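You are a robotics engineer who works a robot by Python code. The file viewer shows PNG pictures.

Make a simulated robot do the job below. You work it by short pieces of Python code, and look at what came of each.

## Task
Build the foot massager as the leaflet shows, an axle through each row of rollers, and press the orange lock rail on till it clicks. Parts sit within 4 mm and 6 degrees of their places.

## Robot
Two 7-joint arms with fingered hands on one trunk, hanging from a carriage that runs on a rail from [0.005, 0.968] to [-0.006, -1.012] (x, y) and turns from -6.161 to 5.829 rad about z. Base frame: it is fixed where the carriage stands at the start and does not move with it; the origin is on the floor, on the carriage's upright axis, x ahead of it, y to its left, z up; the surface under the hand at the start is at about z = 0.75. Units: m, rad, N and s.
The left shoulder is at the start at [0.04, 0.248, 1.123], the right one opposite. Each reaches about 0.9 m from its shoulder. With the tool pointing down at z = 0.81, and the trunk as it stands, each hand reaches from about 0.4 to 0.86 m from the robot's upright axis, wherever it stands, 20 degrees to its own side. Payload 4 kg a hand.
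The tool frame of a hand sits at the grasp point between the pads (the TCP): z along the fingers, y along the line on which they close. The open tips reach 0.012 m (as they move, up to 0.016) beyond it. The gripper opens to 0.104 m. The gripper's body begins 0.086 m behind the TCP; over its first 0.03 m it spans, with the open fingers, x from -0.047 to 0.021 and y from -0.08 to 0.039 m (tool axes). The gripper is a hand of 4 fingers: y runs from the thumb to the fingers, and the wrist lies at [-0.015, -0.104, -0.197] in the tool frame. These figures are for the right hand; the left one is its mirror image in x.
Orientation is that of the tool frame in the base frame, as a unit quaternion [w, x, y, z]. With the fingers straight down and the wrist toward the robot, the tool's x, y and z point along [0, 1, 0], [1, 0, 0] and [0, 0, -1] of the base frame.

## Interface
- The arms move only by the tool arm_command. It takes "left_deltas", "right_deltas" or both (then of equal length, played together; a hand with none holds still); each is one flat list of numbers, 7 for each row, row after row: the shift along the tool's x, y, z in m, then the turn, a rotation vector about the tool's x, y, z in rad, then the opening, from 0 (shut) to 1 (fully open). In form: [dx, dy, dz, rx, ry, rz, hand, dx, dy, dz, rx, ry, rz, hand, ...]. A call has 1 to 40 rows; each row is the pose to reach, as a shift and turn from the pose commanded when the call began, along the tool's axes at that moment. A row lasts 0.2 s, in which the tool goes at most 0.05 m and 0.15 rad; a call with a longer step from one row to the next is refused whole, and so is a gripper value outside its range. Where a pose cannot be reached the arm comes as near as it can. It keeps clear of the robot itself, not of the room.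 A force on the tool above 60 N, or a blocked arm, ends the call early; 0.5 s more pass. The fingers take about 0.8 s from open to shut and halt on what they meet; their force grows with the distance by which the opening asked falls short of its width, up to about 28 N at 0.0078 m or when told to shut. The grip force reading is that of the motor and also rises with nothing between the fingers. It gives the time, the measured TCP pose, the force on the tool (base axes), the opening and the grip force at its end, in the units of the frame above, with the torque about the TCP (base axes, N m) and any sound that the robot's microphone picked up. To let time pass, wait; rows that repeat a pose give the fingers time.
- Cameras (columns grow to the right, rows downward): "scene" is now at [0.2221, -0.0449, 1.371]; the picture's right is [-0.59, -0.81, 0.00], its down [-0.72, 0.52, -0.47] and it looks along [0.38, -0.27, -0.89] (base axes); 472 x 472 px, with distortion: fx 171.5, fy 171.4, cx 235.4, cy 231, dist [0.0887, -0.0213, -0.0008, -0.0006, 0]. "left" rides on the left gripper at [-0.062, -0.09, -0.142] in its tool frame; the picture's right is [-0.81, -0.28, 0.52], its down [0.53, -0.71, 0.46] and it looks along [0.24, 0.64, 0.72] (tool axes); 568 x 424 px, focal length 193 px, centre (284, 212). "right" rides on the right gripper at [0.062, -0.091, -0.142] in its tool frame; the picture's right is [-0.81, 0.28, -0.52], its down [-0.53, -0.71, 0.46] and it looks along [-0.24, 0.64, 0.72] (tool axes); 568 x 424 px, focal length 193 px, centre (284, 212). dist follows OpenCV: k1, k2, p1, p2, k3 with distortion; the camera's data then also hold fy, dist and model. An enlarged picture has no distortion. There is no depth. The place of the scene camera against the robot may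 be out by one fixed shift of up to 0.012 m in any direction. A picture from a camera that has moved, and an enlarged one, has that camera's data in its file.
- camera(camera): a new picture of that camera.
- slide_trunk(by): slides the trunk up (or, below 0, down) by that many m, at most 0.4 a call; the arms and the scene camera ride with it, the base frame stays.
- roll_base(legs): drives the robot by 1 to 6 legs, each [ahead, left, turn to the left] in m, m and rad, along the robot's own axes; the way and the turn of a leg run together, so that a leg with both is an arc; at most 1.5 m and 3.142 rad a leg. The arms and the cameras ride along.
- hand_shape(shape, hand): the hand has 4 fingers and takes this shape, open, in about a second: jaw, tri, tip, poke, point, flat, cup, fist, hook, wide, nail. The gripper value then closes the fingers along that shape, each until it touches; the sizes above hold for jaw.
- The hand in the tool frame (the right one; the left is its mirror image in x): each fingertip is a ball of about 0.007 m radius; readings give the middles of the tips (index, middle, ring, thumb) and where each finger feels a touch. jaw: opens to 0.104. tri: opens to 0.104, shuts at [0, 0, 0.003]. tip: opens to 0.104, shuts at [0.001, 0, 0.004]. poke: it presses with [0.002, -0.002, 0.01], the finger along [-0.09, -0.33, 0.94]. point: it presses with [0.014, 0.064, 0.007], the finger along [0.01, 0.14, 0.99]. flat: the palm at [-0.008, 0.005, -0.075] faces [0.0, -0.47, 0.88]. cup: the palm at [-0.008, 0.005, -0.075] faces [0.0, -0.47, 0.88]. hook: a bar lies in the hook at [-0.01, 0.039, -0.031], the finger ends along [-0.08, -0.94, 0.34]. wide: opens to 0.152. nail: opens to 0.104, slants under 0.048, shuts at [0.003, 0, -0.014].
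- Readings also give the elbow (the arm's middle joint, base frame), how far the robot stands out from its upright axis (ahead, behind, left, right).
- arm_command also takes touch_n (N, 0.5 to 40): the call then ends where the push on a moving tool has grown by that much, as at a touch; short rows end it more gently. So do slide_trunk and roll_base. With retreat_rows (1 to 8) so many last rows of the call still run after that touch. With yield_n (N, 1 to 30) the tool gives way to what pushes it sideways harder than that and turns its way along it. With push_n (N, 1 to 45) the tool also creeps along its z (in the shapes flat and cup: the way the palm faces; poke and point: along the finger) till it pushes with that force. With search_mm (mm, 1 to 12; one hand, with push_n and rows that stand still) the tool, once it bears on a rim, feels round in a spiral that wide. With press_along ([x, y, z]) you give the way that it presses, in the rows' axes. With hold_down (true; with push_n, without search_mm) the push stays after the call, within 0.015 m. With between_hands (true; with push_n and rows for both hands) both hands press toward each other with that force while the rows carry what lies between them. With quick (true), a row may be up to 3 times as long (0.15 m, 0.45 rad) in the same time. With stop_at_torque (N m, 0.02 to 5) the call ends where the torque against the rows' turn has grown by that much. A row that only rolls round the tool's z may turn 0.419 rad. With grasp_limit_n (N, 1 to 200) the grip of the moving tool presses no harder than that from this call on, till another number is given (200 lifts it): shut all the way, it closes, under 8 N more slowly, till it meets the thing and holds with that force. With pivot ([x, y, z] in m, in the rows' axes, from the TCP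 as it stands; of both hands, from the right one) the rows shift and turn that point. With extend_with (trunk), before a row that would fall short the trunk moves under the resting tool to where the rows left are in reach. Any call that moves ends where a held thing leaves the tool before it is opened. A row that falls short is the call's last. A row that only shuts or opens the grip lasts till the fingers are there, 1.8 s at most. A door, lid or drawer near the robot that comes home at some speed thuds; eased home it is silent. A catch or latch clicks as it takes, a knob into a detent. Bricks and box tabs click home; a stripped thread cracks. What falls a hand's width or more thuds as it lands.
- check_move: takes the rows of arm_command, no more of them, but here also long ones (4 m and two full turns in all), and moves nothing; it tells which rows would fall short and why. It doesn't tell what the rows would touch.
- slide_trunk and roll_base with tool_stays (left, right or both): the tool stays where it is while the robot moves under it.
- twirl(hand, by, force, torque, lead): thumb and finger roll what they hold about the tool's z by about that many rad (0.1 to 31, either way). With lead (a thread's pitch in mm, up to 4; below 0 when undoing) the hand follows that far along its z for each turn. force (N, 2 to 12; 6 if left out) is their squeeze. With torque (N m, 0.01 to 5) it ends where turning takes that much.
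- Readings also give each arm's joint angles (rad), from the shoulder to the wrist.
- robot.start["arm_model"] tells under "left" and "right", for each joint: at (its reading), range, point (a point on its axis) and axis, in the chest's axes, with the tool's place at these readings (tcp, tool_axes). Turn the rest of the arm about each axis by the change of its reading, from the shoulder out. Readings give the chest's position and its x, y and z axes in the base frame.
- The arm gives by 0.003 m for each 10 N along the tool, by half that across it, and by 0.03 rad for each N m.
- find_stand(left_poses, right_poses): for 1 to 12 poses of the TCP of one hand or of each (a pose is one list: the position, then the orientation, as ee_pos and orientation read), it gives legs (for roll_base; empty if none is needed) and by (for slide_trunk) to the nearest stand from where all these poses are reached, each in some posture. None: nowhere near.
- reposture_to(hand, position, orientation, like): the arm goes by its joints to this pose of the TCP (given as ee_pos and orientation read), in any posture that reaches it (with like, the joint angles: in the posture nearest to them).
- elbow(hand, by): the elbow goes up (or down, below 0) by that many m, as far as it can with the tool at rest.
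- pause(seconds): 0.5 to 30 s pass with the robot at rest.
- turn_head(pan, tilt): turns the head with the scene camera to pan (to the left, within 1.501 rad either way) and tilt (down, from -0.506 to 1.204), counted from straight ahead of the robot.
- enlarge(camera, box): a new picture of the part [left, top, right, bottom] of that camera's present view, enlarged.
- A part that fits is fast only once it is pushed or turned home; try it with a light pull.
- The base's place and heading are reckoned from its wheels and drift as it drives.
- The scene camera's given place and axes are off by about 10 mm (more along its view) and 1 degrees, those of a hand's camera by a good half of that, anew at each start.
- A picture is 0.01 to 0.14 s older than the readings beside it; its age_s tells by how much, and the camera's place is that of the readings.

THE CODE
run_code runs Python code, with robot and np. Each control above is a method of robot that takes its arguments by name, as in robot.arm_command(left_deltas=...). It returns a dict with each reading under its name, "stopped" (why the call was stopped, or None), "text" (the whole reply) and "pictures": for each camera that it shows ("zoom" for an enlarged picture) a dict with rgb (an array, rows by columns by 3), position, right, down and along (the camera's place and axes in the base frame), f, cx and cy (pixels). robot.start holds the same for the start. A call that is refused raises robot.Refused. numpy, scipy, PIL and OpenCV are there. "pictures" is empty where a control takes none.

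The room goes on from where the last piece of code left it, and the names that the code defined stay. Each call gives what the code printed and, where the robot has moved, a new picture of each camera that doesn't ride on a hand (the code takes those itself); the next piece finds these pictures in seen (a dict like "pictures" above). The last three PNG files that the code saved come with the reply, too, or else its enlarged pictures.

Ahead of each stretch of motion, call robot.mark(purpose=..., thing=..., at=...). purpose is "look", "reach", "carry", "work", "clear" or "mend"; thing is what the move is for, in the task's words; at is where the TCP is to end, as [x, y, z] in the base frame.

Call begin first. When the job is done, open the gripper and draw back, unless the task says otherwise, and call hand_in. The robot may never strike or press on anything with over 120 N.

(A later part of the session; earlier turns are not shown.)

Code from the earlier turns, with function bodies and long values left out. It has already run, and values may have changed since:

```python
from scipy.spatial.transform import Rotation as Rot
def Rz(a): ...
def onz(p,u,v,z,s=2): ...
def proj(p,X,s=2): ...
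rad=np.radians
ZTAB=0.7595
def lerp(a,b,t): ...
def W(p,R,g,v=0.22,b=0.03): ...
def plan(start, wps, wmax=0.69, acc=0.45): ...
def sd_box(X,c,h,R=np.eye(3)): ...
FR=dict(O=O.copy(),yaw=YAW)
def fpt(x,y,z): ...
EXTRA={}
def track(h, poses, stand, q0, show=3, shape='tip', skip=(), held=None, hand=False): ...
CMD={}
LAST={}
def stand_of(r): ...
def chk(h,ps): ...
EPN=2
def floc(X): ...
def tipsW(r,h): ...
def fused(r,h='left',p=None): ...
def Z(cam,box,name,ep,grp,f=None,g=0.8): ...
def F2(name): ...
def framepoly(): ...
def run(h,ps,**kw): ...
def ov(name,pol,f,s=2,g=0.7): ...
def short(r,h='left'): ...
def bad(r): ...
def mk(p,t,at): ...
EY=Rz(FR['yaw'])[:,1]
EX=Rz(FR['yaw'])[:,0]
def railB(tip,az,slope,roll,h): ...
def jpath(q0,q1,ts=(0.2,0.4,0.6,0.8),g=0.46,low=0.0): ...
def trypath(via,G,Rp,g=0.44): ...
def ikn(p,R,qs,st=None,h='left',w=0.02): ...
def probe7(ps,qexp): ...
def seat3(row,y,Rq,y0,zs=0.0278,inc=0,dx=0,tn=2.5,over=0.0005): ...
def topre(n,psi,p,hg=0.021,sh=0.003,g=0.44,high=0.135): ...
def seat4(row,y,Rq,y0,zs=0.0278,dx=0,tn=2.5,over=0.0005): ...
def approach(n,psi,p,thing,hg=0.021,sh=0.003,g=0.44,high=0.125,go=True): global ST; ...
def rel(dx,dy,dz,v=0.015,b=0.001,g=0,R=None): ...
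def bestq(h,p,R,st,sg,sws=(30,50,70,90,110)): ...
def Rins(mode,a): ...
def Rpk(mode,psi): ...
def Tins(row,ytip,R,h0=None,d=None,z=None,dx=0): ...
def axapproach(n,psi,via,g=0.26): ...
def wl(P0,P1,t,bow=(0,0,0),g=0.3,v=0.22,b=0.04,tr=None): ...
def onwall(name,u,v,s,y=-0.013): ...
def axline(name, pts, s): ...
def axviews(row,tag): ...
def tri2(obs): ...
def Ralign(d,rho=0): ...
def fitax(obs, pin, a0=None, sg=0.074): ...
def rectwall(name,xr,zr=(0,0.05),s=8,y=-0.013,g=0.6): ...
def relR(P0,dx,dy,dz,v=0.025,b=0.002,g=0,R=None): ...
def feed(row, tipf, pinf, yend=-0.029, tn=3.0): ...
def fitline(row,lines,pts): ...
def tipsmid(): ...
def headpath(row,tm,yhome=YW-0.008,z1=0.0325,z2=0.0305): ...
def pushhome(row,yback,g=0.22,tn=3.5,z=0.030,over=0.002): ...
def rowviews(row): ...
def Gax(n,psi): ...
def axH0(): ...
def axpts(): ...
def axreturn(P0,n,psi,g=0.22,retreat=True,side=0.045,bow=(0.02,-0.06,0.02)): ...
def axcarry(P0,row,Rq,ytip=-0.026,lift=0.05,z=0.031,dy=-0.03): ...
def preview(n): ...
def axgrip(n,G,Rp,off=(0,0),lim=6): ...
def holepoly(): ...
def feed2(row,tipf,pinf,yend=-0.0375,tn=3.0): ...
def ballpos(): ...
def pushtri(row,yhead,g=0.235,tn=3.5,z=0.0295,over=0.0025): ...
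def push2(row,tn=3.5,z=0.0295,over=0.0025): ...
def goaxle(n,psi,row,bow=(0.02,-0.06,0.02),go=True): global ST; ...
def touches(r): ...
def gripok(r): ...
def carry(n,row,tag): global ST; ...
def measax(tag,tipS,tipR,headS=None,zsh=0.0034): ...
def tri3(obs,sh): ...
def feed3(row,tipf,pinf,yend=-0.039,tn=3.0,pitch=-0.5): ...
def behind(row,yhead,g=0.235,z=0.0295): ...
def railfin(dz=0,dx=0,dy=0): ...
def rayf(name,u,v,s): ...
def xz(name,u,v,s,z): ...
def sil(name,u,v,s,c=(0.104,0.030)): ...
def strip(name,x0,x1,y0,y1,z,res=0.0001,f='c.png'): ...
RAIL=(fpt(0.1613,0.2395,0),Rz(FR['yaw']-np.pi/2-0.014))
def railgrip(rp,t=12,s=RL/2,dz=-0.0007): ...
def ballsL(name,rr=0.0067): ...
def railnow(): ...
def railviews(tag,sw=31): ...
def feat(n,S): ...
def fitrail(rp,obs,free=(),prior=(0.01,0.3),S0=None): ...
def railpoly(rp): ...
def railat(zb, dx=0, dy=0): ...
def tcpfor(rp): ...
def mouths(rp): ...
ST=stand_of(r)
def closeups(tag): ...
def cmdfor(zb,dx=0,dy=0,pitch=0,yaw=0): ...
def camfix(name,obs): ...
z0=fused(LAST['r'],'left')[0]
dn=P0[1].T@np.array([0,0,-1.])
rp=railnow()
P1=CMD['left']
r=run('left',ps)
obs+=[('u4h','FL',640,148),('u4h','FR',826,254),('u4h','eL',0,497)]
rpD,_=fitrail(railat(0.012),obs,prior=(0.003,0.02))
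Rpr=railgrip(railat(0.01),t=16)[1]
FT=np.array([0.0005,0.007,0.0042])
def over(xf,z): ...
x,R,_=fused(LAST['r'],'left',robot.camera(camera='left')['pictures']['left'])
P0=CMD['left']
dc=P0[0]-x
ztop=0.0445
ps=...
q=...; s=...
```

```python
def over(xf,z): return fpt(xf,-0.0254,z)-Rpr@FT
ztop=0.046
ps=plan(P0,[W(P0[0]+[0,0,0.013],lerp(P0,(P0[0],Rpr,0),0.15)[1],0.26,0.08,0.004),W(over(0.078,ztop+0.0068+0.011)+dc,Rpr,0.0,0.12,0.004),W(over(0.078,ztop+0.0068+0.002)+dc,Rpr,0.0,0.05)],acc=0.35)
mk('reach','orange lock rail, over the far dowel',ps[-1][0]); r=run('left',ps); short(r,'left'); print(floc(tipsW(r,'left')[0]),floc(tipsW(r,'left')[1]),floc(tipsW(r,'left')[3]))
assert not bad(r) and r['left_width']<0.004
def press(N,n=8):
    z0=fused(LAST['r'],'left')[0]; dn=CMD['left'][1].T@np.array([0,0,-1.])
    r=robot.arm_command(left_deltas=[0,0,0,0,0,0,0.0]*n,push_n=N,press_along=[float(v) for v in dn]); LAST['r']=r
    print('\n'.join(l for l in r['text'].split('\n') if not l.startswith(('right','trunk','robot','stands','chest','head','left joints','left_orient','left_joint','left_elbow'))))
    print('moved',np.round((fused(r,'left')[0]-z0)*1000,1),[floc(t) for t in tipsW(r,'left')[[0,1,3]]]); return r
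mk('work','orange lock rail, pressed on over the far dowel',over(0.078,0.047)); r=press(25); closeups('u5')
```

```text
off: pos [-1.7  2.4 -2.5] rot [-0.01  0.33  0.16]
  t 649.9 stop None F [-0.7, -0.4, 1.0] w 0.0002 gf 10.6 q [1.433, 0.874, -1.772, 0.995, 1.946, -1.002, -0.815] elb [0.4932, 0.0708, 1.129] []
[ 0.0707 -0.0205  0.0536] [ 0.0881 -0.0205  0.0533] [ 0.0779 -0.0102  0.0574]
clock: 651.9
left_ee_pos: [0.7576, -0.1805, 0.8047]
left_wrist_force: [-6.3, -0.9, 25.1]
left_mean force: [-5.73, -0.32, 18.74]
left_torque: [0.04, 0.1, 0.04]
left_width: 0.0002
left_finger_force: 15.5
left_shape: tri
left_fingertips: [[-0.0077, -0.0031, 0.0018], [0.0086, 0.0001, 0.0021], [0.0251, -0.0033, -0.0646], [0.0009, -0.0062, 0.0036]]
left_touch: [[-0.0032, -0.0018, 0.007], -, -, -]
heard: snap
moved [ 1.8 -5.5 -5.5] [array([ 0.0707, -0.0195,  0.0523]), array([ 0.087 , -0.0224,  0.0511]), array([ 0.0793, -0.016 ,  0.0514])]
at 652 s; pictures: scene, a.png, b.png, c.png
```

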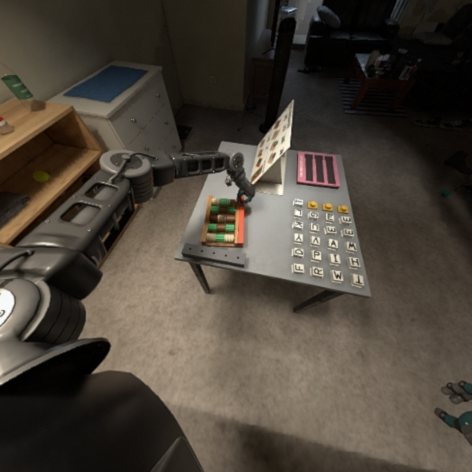

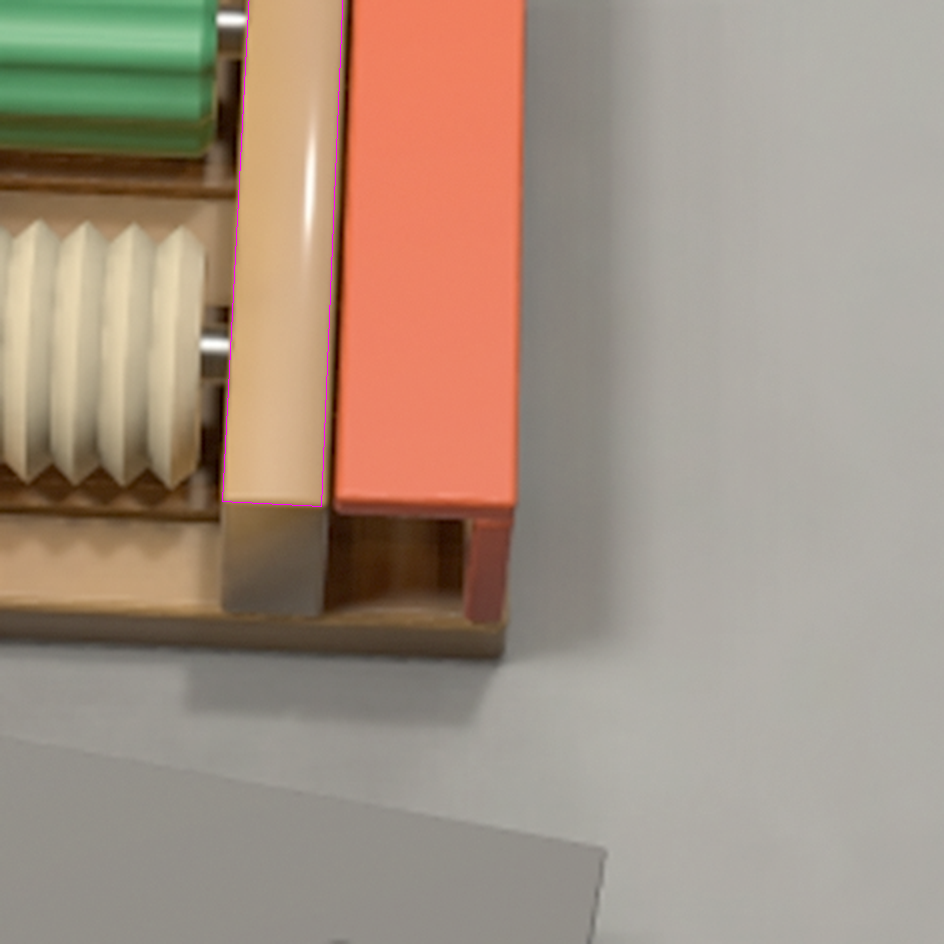

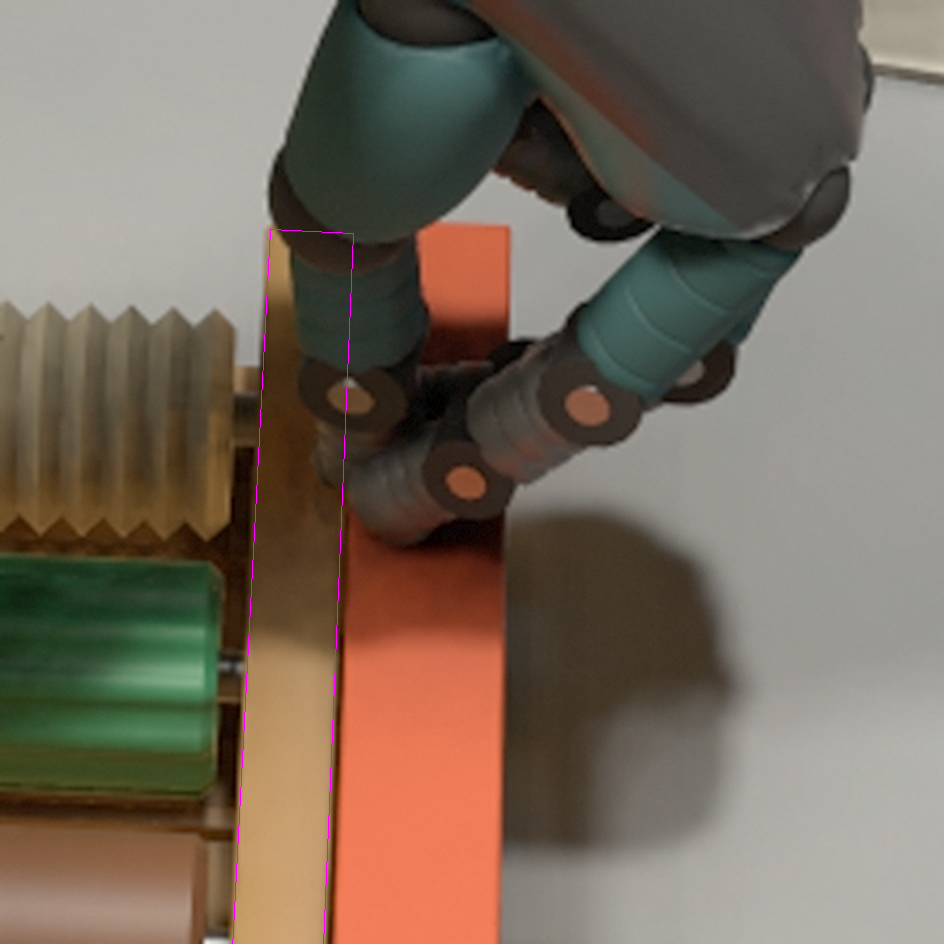

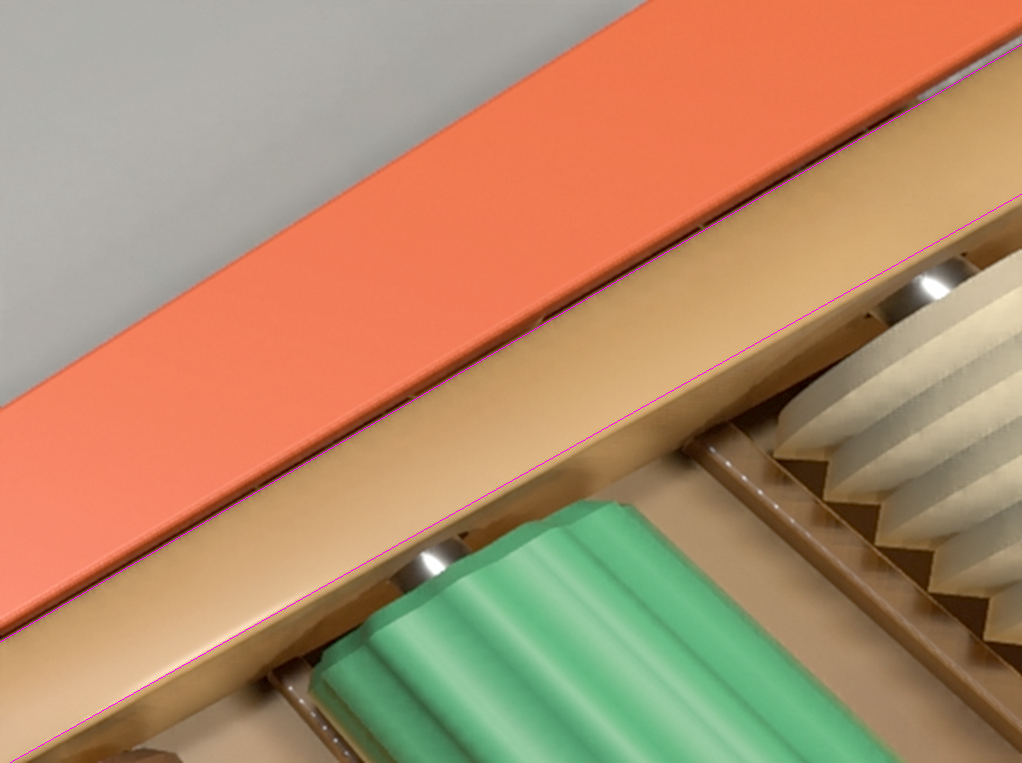

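```python
H0=CMD['left']; CMD['left']=(H0[0]-[0,0,0.012],H0[1],0.0); P0=CMD['left']
e=H0[0]-EX*0.156-EY*0.004+[0,0,0.002]
ps=plan(P0,[W(H0[0]+[0,0,0.012],Rpr,0,0.1,0.006),W(e+[0,0,0.011],Rpr,0,0.22,0.008),W(e,Rpr,0,0.06)],acc=0.45); c=chk('left',ps); assert c.startswith('every')
mk('reach','orange lock rail, over the near dowel',e); r=run('left',ps); short(r,'left'); print([floc(t) for t in tipsW(r,'left')[[0,1,3]]]); print(r['text'].split('head pan')[1])
Z('left',[200,120,440,300],'u6l',EPN,'u6l'); ov('u6l',[],'c.png',1.8)
uv=proj(robot.camera(camera='scene')['pictures']['scene'],fpt(-0.10,-0.02,0.04),1)[0]; Z('scene',[uv[0]-14,uv[1]-14,uv[0]+14,uv[1]+14],'u6',EPN,'u6'); ov('u6',framepoly(),'a.png')
```

```text
off: pos [-2.4  2.4 -6.7] rot [-0.12  0.32  0.16]
  t 653.7 stop None F [-0.7, -0.2, 4.7] w 0.0002 gf 16.1 q [1.534, 1.114, -1.897, 1.721, 1.592, -0.859, -0.234] elb [0.4738, 0.15, 1.1508] []
[array([-0.088 , -0.0216,  0.0534]), array([-0.0682, -0.0222,  0.055 ]), array([-0.0789, -0.0191,  0.0556])]
, tilt: [0.799, 1.0]
at 654 s; pictures: scene, c.png, a.png
```

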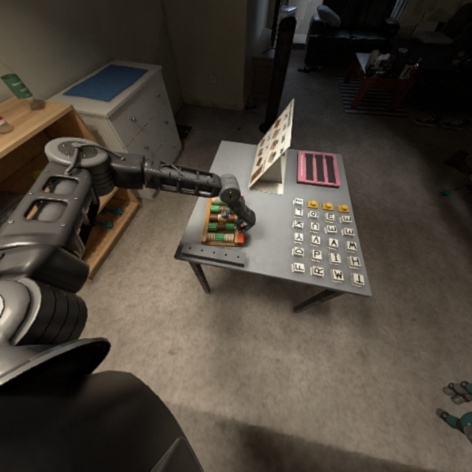

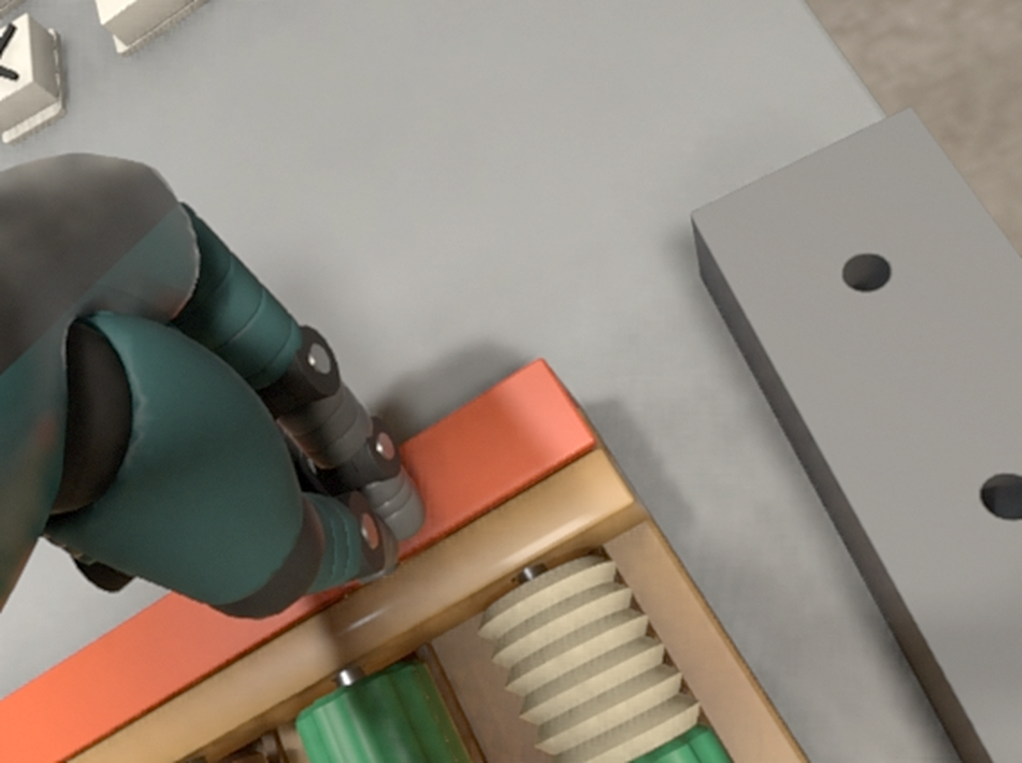

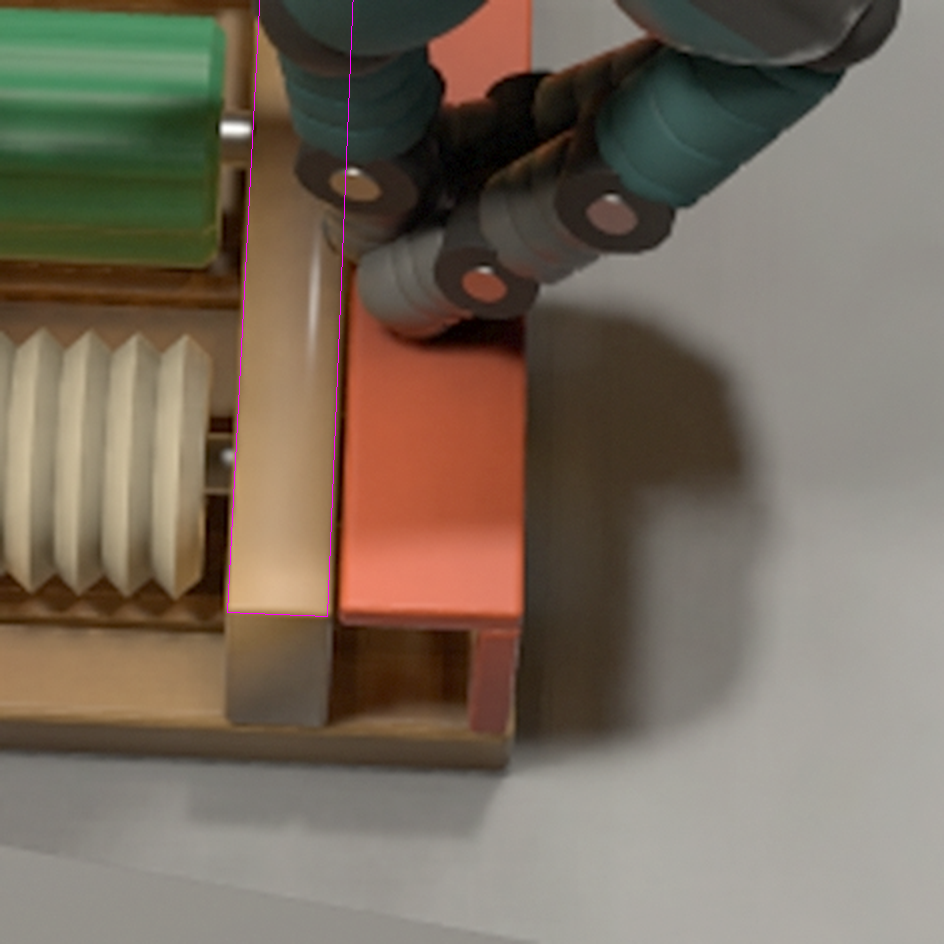

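```python
mk('work','orange lock rail, pressed on over the near dowel',over(-0.078,0.049)); r=press(25,7)
uv=proj(robot.camera(camera='scene')['pictures']['scene'],fpt(-0.10,-0.02,0.04),1)[0]; Z('scene',[uv[0]-14,uv[1]-14,uv[0]+14,uv[1]+14],'u7',EPN,'u7'); ov('u7',framepoly(),'a.png')
Z('left',[290,190,370,250],'u7l',EPN,'u7l'); ov('u7l',[],'c.png',1.8)
```

```text
clock: 655.2
left_ee_pos: [0.6015, -0.2055, 0.805]
left_wrist_force: [-6.9, 0.8, 24.2]
left_mean force: [-5.4, 0.23, 20.08]
left_torque: [0.1, 0.13, -0.01]
left_width: 0.0002
left_finger_force: 15.3
left_shape: tri
left_fingertips: [[-0.0075, -0.0025, 0.0019], [0.0115, 0.0009, 0.0015], [0.0251, -0.0045, -0.0661], [0.0016, -0.0031, 0.0023]]
left_touch: [[-0.0037, -0.0012, 0.0062], -, -, -]
moved [-0.1 -3.7 -3.1] [array([-0.0872, -0.0224,  0.0524]), array([-0.0682, -0.0258,  0.0517]), array([-0.0781, -0.0217,  0.0521])]
at 655 s; pictures: scene, a.png, c.png
```

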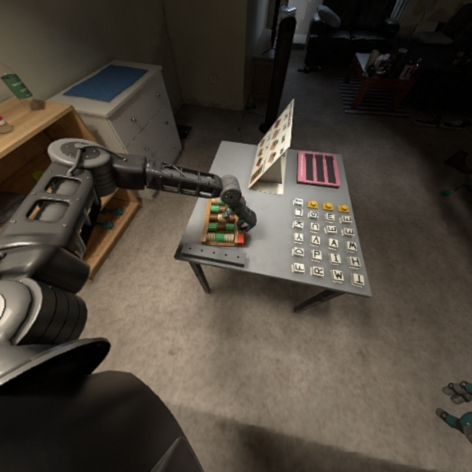

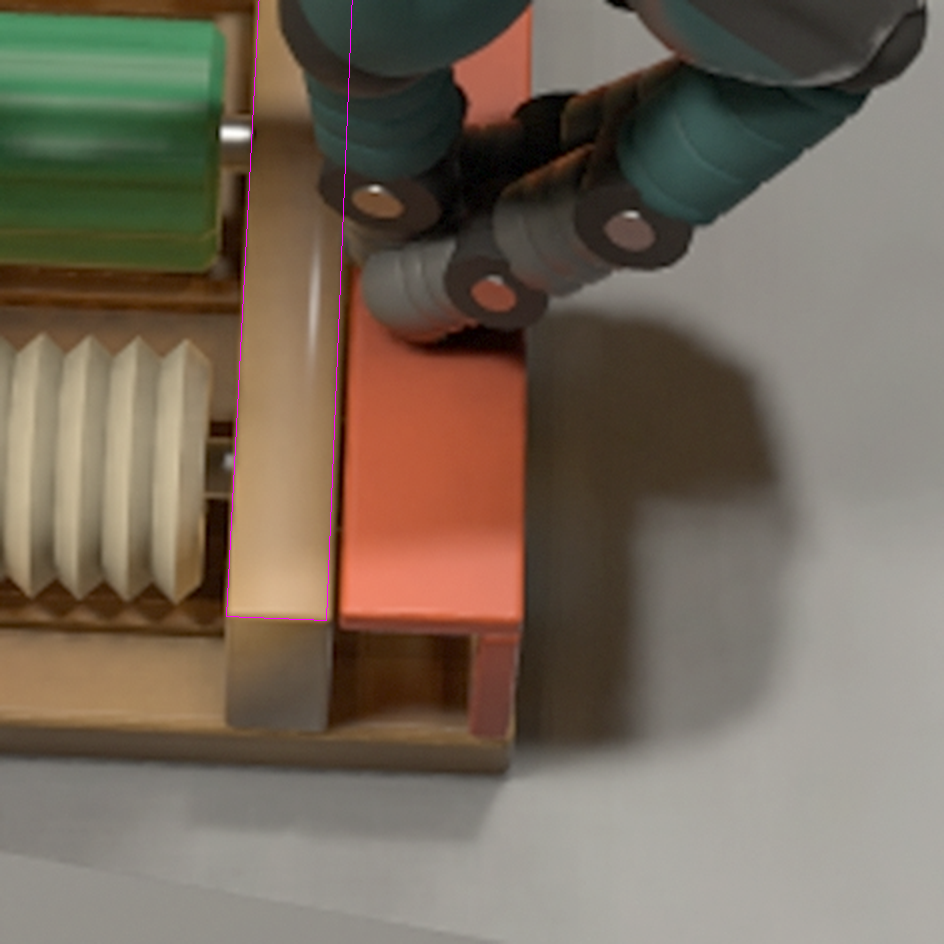

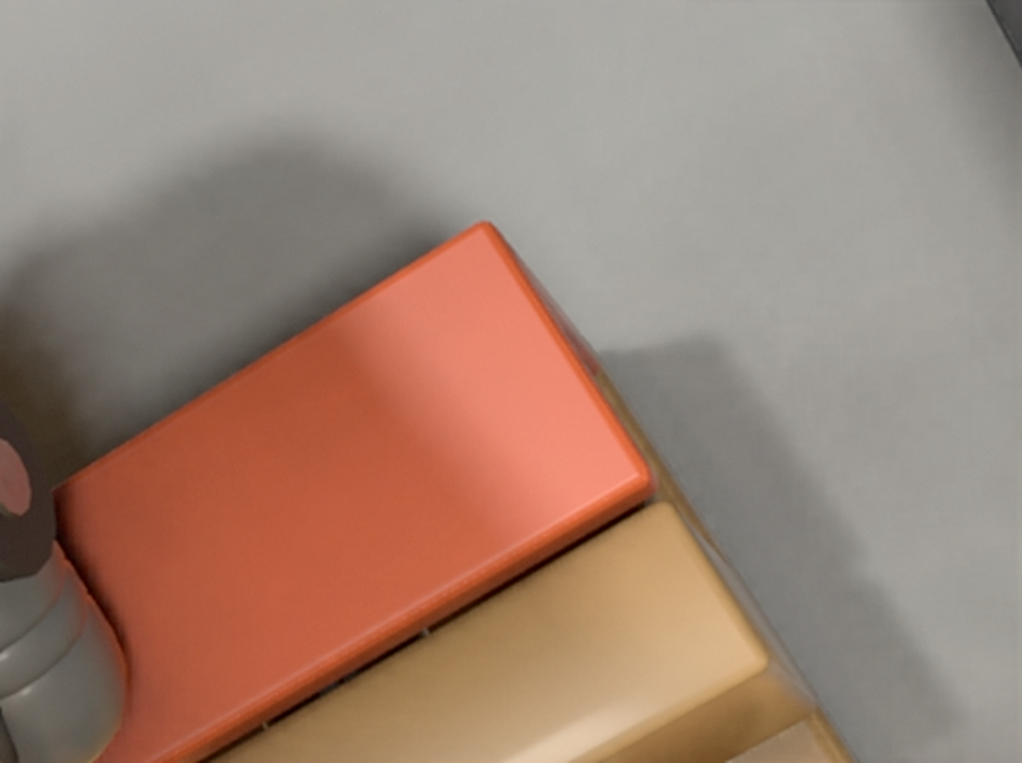

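```python
for uv in [(692,213),(912,107),(985,760)]: print('holder',floc(onz(F2('u6l'),*uv,0.7875,1.8)))
for uv in [(541,358),(596,444)]: print('rail end',floc(onz(F2('u6l'),*uv,ZTAB+0.0435,1.8)))
for uv in [(341,612),(521,614)]: print('rail end S',floc(onz(F2('u7'),*uv,ZTAB+0.0435,2)))
for uv in [(330,729),(470,737),(505,738)]: print('cavity S',floc(onz(F2('u7'),*uv,ZTAB+0.010,2)))
x,R,_=fused(LAST['r'],'left',robot.camera(camera='left')['pictures']['left'])
EXTRA['rail']=lambda X: sd_box(X,fpt(0,-0.027,0.0415),np.array([0.134,0.0116,0.002]),Rz(FR['yaw']))
EXTRA['railw']=lambda X: sd_box(X,fpt(0,-0.036,0.025),np.array([0.134,0.0025,0.015]),Rz(FR['yaw']))
al=rad(35); yt=EX*np.cos(al)+np.array([0,0,np.sin(al)]); ztl=EX*np.sin(al)-np.array([0,0,np.cos(al)]); Rh=np.c_[np.cross(yt,ztl),yt,ztl]; gh=0.45; TH=np.array([0,-(0.007+0.052*gh),0.0028])
def thumbat(xf,z,y=-0.0238): return fpt(xf,y,z)-Rh@TH
Pc=(x-[0,0,0.009],CMD['left'][1],0.0)
up=x+[0,0,0.022]; pre=thumbat(-0.146,0.056)
psH=plan(Pc,[W(up,Pc[1],0,0.1,0.008),W(thumbat(-0.146,0.068),Rh,gh,0.2,0.008),W(pre,Rh,gh,0.06)],acc=0.45)
psI=plan(psH[-1],[W(thumbat(-0.1455,0.036),Rh,gh,0.06,0.005),W(thumbat(-0.1365,0.026),Rh,gh,0.04)],acc=0.3)
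old=CMD['left']; CMD['left']=Pc; print(len(psH),len(psI),chk('left',psH+psI)[:200]); CMD['left']=old
q,s=track('left',psH[1:],ST,LAST['r']['left_joint angles'],hand=True,shape='tri',show=8); print(np.round(q,2),s)
q,s=track('left',psI,ST,q,hand=True,shape='tri',show=10); print(np.round(q,2),s)
```

```text
holder [-0.1794 -0.0515  0.036 ]
holder [-0.227  -0.0442  0.036 ]
holder [-0.1601  0.0678  0.036 ]
rail end [-0.1329 -0.0382  0.0435]
rail end [-0.1329 -0.0142  0.0435]
rail end S [-0.1333 -0.0148  0.0435]
rail end S [-0.1323 -0.0383  0.0435]
cavity S [-0.133  -0.0143  0.01  ]
cavity S [-0.1332 -0.0333  0.01  ]
cavity S [-0.1331 -0.0381  0.01  ]
16 4 every row is in reach
left fingertips at the last pose, as now bent (base frame): [[0.569, -0.212, 0.792], [0.569, -0.194, 0.794], [0.524, -0.186, 0.847], [0.567, -0.203, 0.792]]
[ 1.32  0.81 -2.05  2.11  0.08 -1.97  2.26] n=15 bad [] marg [1.3 1.2 0.4 0.3 1.3 0.  0.7] sw 77..81 | tipT/rail 12@14 tipT/railw 16@14 tipT/wallR 17@14 thumb/stand 20@14 tipF/rail 21@0 tipT/stand 24@14 thumb/rail 24@14 tipF/railw 24@0
[ 1.25  0.79 -2.04  2.03  0.03 -1.92  2.27] n=4 bad [] marg [1.7 1.2 0.5 0.4 2.8 0.  0.7] sw 81..81 | tipT/railw 4@3 thumb/stand 4@3 tipT/rail 4@2 tipT/wallR 5@3 thumb/rail 6@3 thumb/railw 9@3 thumb/wallR 10@3 tipF/rail 11@3 tipT/base 13@3 tipF/wallR 13@3
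at 655 s; pictures: scene
```

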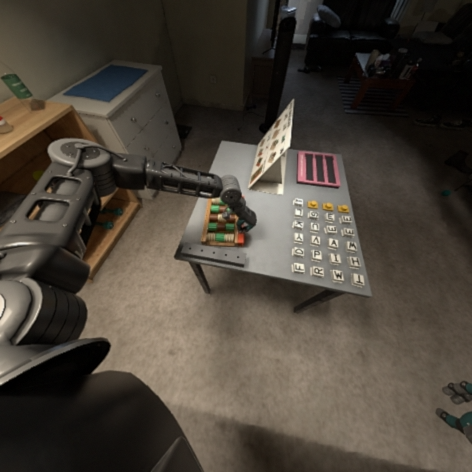

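```python
EXTRA['stand2']=lambda X: sd_box(X,np.r_[0.5*(fpt(-0.1794,-0.0515,0)+fpt(-0.227,-0.0442,0))[:2]+[0,0.125],ZTAB+0.018],np.array([0.0242,0.125,0.018]))
def hookplan(psi,tilt,gh=0.42):
    global Rh,TH
    al=rad(tilt); e=Rz(rad(psi))@EX; yt=e*np.cos(al)+np.array([0,0,np.sin(al)]); ztl=e*np.sin(al)-np.array([0,0,np.cos(al)]); Rh=np.c_[np.cross(yt,ztl),yt,ztl]; TH=np.array([0,-(0.007+0.052*gh),0.0028])
    psH=plan(Pc,[W(up,Pc[1],0,0.1,0.008),W(thumbat(-0.146,0.066),Rh,gh,0.2,0.008),W(thumbat(-0.146,0.052),Rh,gh,0.06)],acc=0.45)
    psI=plan(psH[-1],[W(thumbat(-0.1455,0.037),Rh,gh,0.06,0.005),W(thumbat(-0.1365,0.027),Rh,gh,0.04)],acc=0.3); return psH,psI
for psi,tilt in ((-25,32),(-40,32),(-40,38),(-50,38)):
    psH,psI=hookplan(psi,tilt); print(psi,tilt,len(psH))
    q,s=track('left',psH[1:],ST,LAST['r']['left_joint angles'],hand=True,shape='tri',show=4,skip=['stand']); print(np.round(q,2),s)
    q,s=track('left',psI,ST,q,hand=True,shape='tri',show=7,skip=['stand']); print(np.round(q,2),s)
```

```text
-25 32 14
[ 1.36  1.05 -2.13  2.23 -0.23 -1.5   2.07] n=13 bad [] marg [1.4 1.3 0.4 0.2 1.3 0.5 0.9] sw 77..77 | tipT/rail 9@12 tipT/railw 14@12 tipT/wallR 14@12 thumb/rail 20@12
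[ 1.27  1.04 -2.09  2.15 -0.27 -1.45  2.09] n=3 bad [] marg [1.6 1.4 0.4 0.3 2.6 0.5 0.9] sw 77..77 | tipT/rail 4@1 tipT/railw 4@2 thumb/rail 4@2 tipT/wallR 5@2 thumb/wallR 6@2 tipF/rail 7@2 thumb/railw 11@2
-40 32 12
[ 1.26  1.22 -2.03  2.24 -0.41 -1.14  1.96] n=11 bad [] marg [1.4 1.2 0.5 0.2 1.3 0.9 1. ] sw 77..77 | tipT/rail 9@10 tipT/railw 14@10 tipT/wallR 14@10 thumb/rail 19@10
[ 1.14  1.2  -1.95  2.16 -0.46 -1.1   1.99] n=3 bad [] marg [1.8 1.4 0.6 0.3 2.4 0.9 1. ] sw 77..77 | thumb/rail 3@2 tipT/rail 4@1 tipT/railw 4@2 thumb/wallR 4@2 tipT/wallR 5@2 tipF/rail 11@2 thumb/railw 12@2
-40 38 13
[ 1.17  1.22 -2.01  2.23 -0.58 -1.2   2.02] n=12 bad [] marg [1.4 1.2 0.5 0.2 1.3 0.8 1. ] sw 77..77 | tipT/rail 9@11 tipT/railw 14@11 tipT/wallR 14@11 thumb/rail 19@11
[ 1.05  1.19 -1.92  2.15 -0.63 -1.17  2.05] n=3 bad [] marg [1.8 1.4 0.6 0.3 2.2 0.8 0.9] sw 77..77 | tipT/rail 4@1 thumb/rail 4@2 tipT/railw 4@2 thumb/wallR 4@2 tipT/wallR 5@2 thumb/stand2 10@2 thumb/railw 13@2
-50 38 12
[ 1.    1.32 -1.81  2.21 -0.71 -0.93  2.02] n=11 bad [] marg [1.4 1.2 0.6 0.3 1.3 1.1 1. ] sw 77..77 | tipT/rail 9@10 tipT/railw 14@10 tipT/wallR 14@10 thumb/rail 18@10
[ 0.87  1.28 -1.71  2.12 -0.77 -0.9   2.06] n=3 bad [] marg [2.  1.3 0.8 0.3 2.1 1.1 0.9] sw 77..77 | thumb/rail 2@2 thumb/wallR 3@2 tipT/rail 4@1 tipT/railw 4@2 tipT/wallR 5@2 thumb/stand2 12@2 thumb/railw 13@2
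at 655 s; pictures: none, as the robot has not moved
```

```python
Pc=(x+np.array([0.001,0.002,-0.011]),CMD['left'][1],0.0); CMD['left']=Pc
psH,psI=hookplan(-28,33); c=chk('left',psH+psI); assert c.startswith('every')
mk('reach','orange lock rail, its end, for a light pull',psI[-1][0]); r=run('left',psH); short(r,'left'); print(bad(r),r['left_fingertips']); ST=stand_of(r)
x,R,_=fused(r,'left',robot.camera(camera='left')['pictures']['left']); print('thumb',floc(x+R@np.array(r['left_fingertips'][3])),floc(x+R@TH))
def endviews(tag):
    uv=proj(robot.camera(camera='scene')['pictures']['scene'],fpt(-0.13,-0.02,0.04),1)[0]; Z('scene',[uv[0]-14,uv[1]-14,uv[0]+14,uv[1]+14],tag,EPN,tag); ov(tag,framepoly()+ballsL(tag),'a.png')
    Z('left',[235,195,365,315],tag+'l',EPN,tag+'l'); ov(tag+'l',framepoly()+railpoly(railat(0.0105,0.0005,0))+ballsL(tag+'l'),'c.png',1.8)
endviews('v1')
```

```text
off: pos [-0.7  1.7 -0.5] rot [0.06 0.15 0.18]
  t 658.5 stop None F [-0.6, 0.3, -0.1] w 0.0436 gf 0.0 q [1.068, 1.141, -1.836, 2.241, -0.339, -1.408, 1.937] elb [0.4519, 0.1694, 1.0841] []
False [[-0.0092, 0.0288, 0.0039], [0.0089, 0.0288, 0.0042], [0.0249, -0.0073, -0.0552], [0.0009, -0.0297, 0.003]]
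thumb [-0.1469 -0.0208  0.0513] [-0.1468 -0.0219  0.0519]
at 658 s; pictures: scene, a.png, c.png
```

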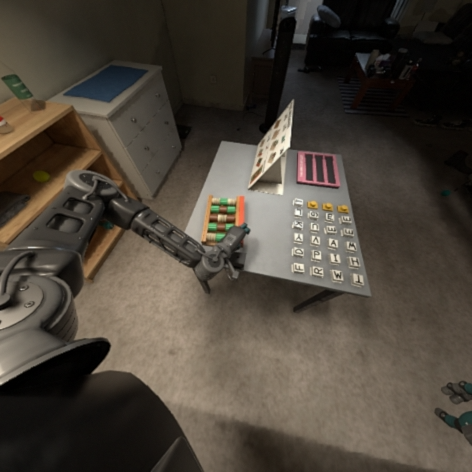

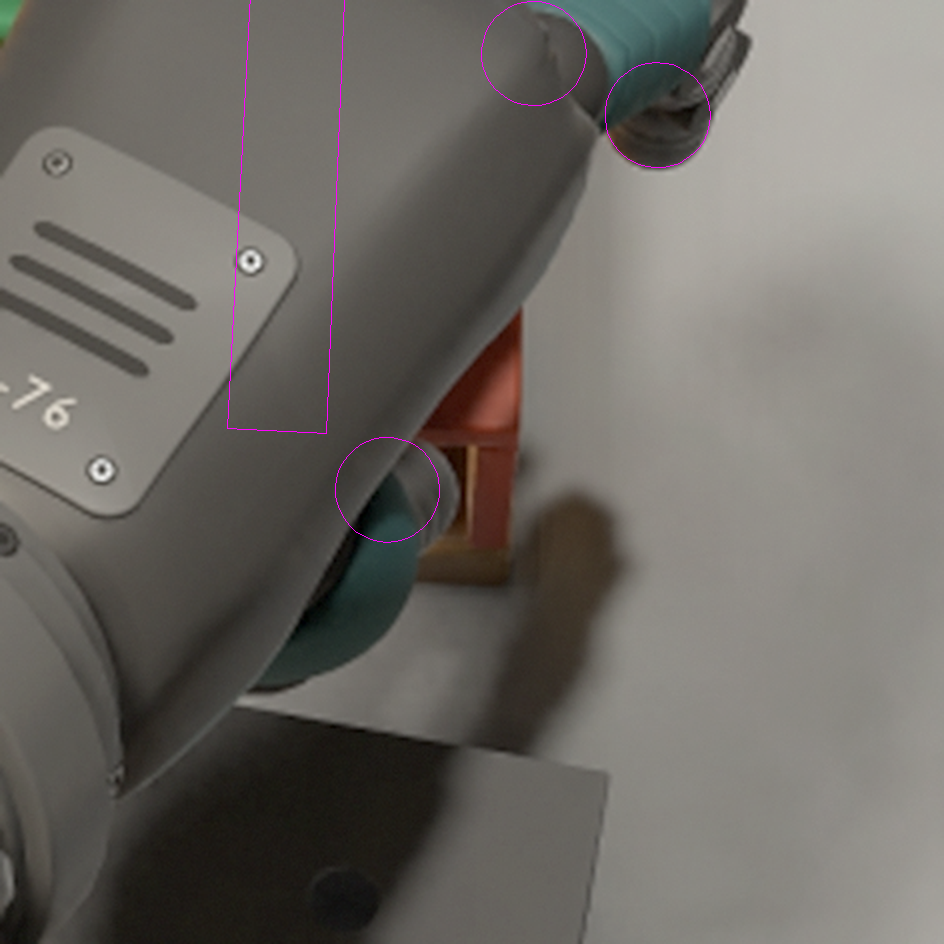

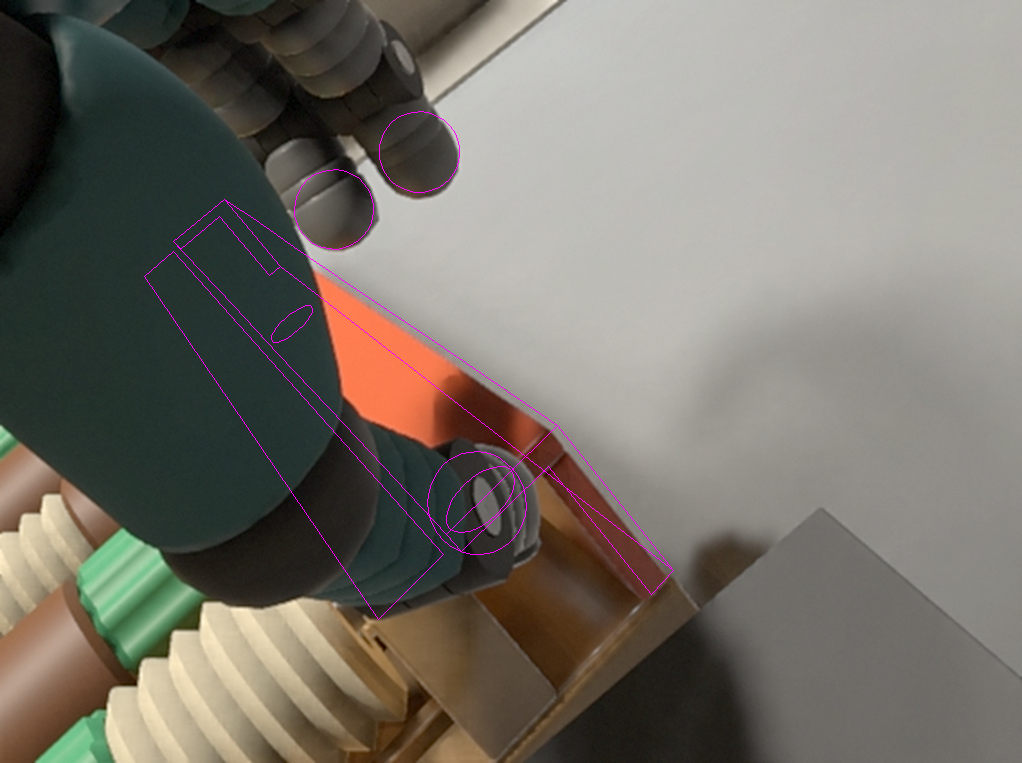

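```python
P0=CMD['left']; dc=P0[0]-x; gh=P0[2]
ps=plan(P0,[W(thumbat(-0.1455,0.037)+dc,Rh,gh,0.06,0.005),W(thumbat(-0.1362,0.027)+dc,Rh,gh,0.04)],acc=0.3)
mk('reach','orange lock rail, its end, for a light pull',ps[-1][0]); r=run('left',ps); short(r,'left'); x,R,_=fused(r,'left',robot.camera(camera='left')['pictures']['left']); print('thumb',floc(x+R@TH)); endviews('v2')
if np.linalg.norm(r['left_wrist_force'])<2 and not bad(r):
    P0=CMD['left']; ps=[(P0[0]+[0,0,0.0025*k],Rh,gh) for k in range(1,7)]
    mk('work','orange lock rail, light pull',ps[-1][0]); r=run('left',ps,touch_n=2.5); short(r,'left'); print(r['text'].split('head pan')[1]); x,R,_=fused(r,'left',robot.camera(camera='left')['pictures']['left']); print('thumb',floc(x+R@TH)); ov('v2l',[],'b.png',1.8); endviews('v3')
```

```text
off: pos [-1.4  2.6 -1. ] rot [-0.    0.24  0.15]
  t 659.4 stop None F [0.0, 0.3, 0.3] w 0.0436 gf 0.1 q [1.033, 1.114, -1.84, 2.161, -0.372, -1.367, 1.977] elb [0.4532, 0.1619, 1.0761] []
thumb [-0.1366 -0.0233  0.0267]
  off: pos [-2.5  2.4 -1.6] rot [0.05 0.41 0.08]
  t 661.5 stop stopped in row 6 (left hand): the force on the tool changed by as much as was asked; the commanded pose now lies on the row's line, as far along as the tool got F [-3.5, -0.1, -0.8] w 0.0434 gf 0.1 q [1.047, 1.136, -1.822, 2.197, -0.347, -1.37, 1.95] elb [0.4506, 0.1714, 1.0806] ['left_touch: [-, -, -, [0.0021, -0.0257, 0.0062]]']
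, tilt: [0.799, 1.0]
stopped in row 6 (left hand): the force on the tool changed by as much as was asked; the commanded pose now lies on the row's line, as far along as the tool got
thumb [-0.1376 -0.023   0.0407]
at 662 s; pictures: scene, b.png, a.png, c.png
```

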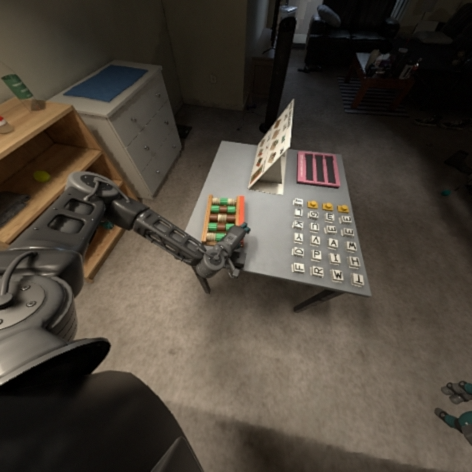

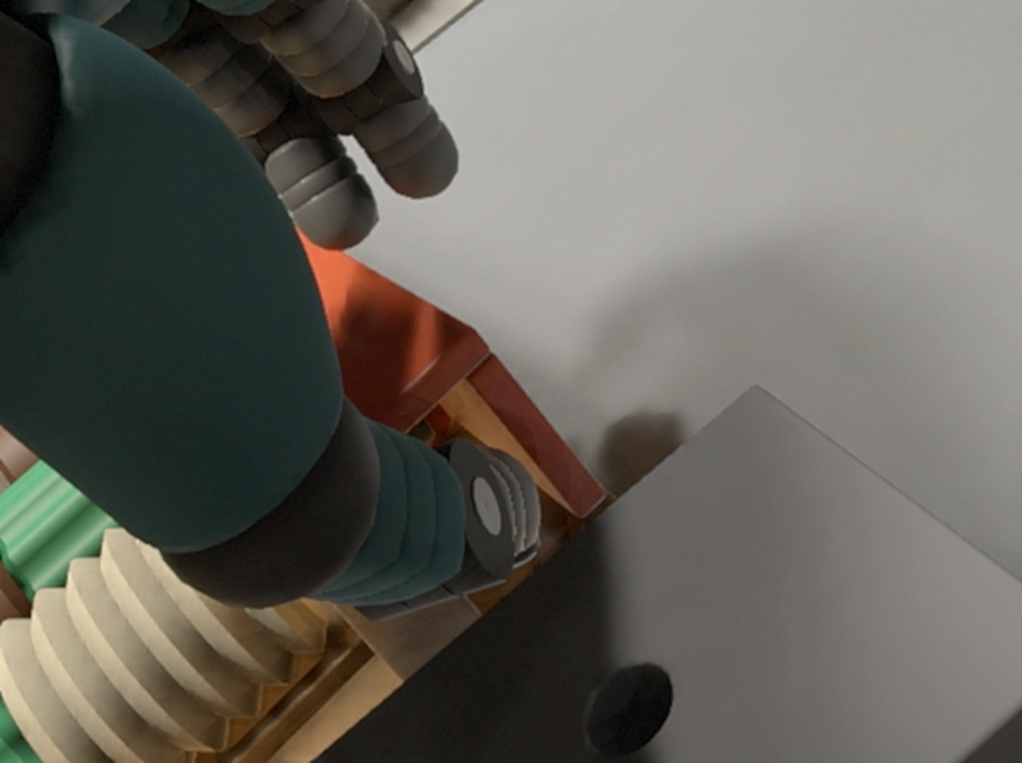

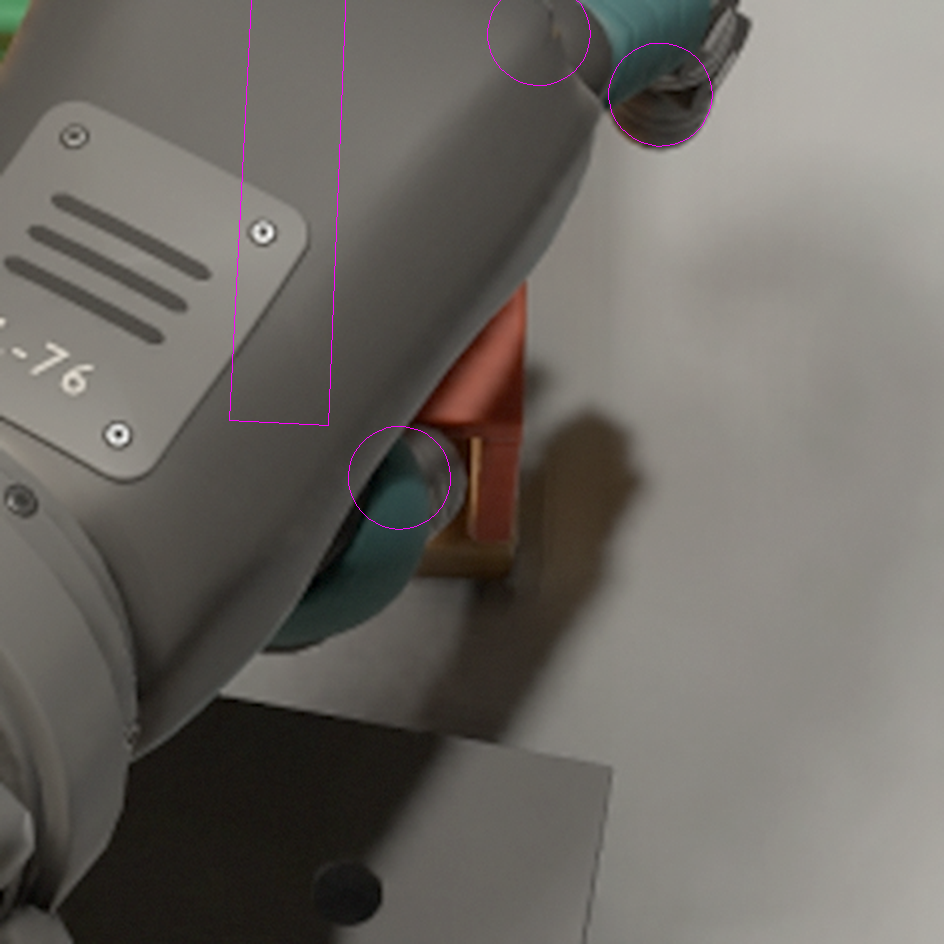

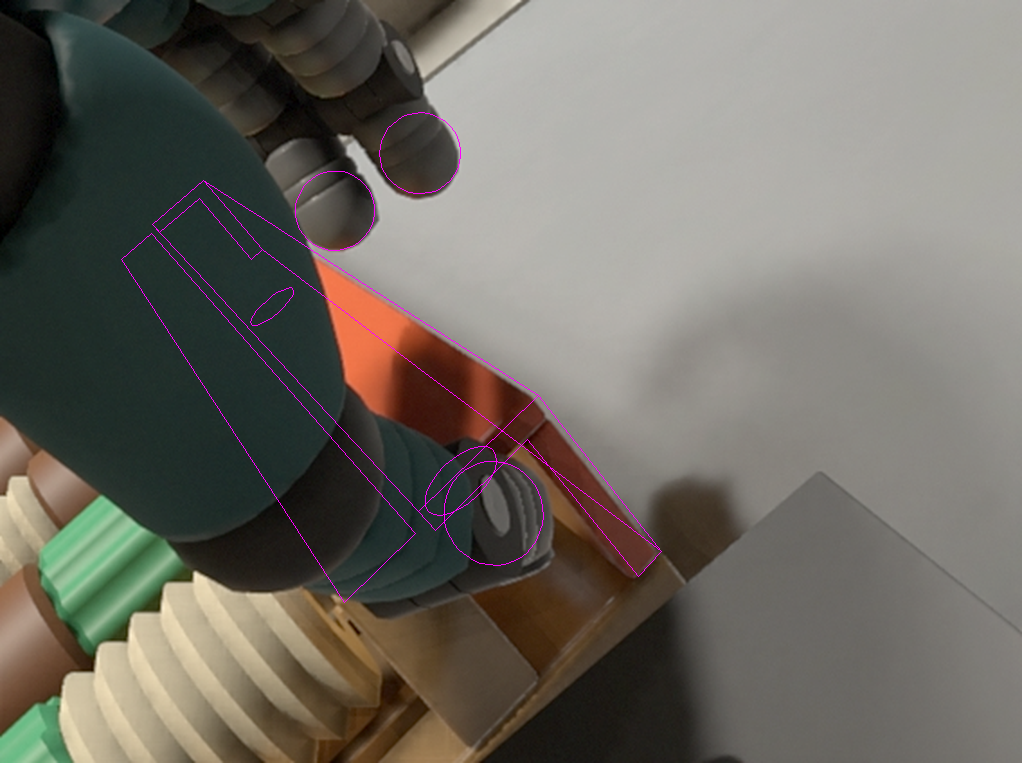

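```python
P0=CMD['left']; Rend=lerp(P0,(P0[0],Rz(rad(-20))@railgrip(RAIL,t=-5)[1],0),0.5)[1]
ps=plan(P0,[W(P0[0]-EX*0.009+[0,0,0.006],Rh,gh,0.06,0.004),W(P0[0]-EX*0.015+[0,0,0.055],Rh,0.6,0.18,0.025),W([0.56,0.06,0.97],Rend,1.0,0.22)])
c=chk('left',ps); print(len(ps),c[:40]); q,s=track('left',ps[1:],ST,LAST['r']['left_joint angles'],hand=True,shape='tri',show=5,skip=['stand']); print(np.round(q,2),s)
assert c.startswith('every')
mk('clear','orange lock rail',ps[-1][0]); r=run('left',ps); short(r,'left'); print(r['text'].split('head pan')[1])
uv=proj(robot.camera(camera='scene')['pictures']['scene'],fpt(0,0.05,0.03),1)[0]
Z('scene',[uv[0]-31,uv[1]-31,uv[0]+31,uv[1]+31],'w1',EPN,'w1'); ov('w1',[],'a.png')
Z('scene',[uv[0]-60,uv[1]-125,uv[0]+160,uv[1]+95],'w2',EPN,'w2'); ov('w2',[],'b.png')
Z('left',[0,0,568,424],'w3',EPN,'w3'); ov('w3',[],'c.png',1.8)
```

```text
10 left hand would fall short: row 5, 6, 7,
[ 0.84  1.48 -1.44  2.49 -0.19 -1.27  1.78] n=9 bad [3, 4, 5, 6, 7, 8] marg [1.9 1.1 0.8 0.  2.6 0.6 1.1] sw 84..88 | tipT/rail 32@0 tipT/wallR 35@0 tipT/railw 36@0 tipT/stand2 39@0 thumb/stand2 42@0
Traceback (most recent call last):
  File "code341", line 4, in <module>
    assert c.startswith('every')
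           ~~~~~~~~~~~~^^^^^^^^^
AssertionError
at 662 s; pictures: scene
```

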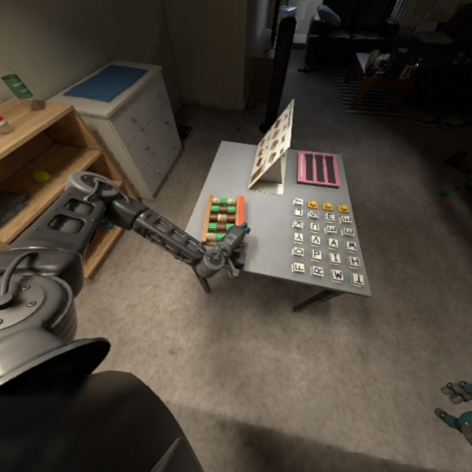

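```python
Rend=Rz(rad(-15))@railgrip(RAIL,t=0)[1]
ps=plan(P0,[W(P0[0]-EX*0.009+[0,0,0.006],Rh,gh,0.06,0.004),W(P0[0]-EX*0.010+[0,0,0.055],lerp(P0,(P0[0],Rend,0),0.2)[1],0.6,0.18,0.025),W([0.68,0.09,0.94],Rend,1.0,0.22)])
c=chk('left',ps); print(len(ps),c[:40]); q,s=track('left',ps,ST,LAST['r']['left_joint angles'],hand=True,shape='tri',show=5,skip=['stand']); print(np.round(q,2),s)
assert c.startswith('every') and 'bad []' in s
mk('clear','orange lock rail',ps[-1][0]); r=run('left',ps); short(r,'left'); print(r['text'].split('head pan')[1])
uv=proj(robot.camera(camera='scene')['pictures']['scene'],fpt(0,0.05,0.03),1)[0]
Z('scene',[uv[0]-31,uv[1]-31,uv[0]+31,uv[1]+31],'w1',EPN,'w1'); ov('w1',[],'a.png')
Z('scene',[uv[0]-60,uv[1]-125,uv[0]+160,uv[1]+95],'w2',EPN,'w2'); ov('w2',[],'b.png')
Z('left',[0,0,568,424],'w3',EPN,'w3'); ov('w3',[],'c.png',1.8)
```

```text
11 every row is in reach
left fingertips at
[-0.01  2.35 -0.72  2.    1.3  -0.22  1.19] n=11 bad [4] marg [1.  0.2 0.7 0.1 1.6 0.6 1.1] sw 31..84 | tipT/rail 7@0 tipT/railw 11@0 tipT/wallR 13@0 thumb/rail 18@0 thumb/wallR 21@0
Traceback (most recent call last):
  File "code342", line 4, in <module>
    assert c.startswith('every') and 'bad []' in s
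           ^^^^^^^^^^^^^^^^^^^^^^^^^^^^^^^^^^^^^^^
AssertionError
at 662 s; pictures: scene
```

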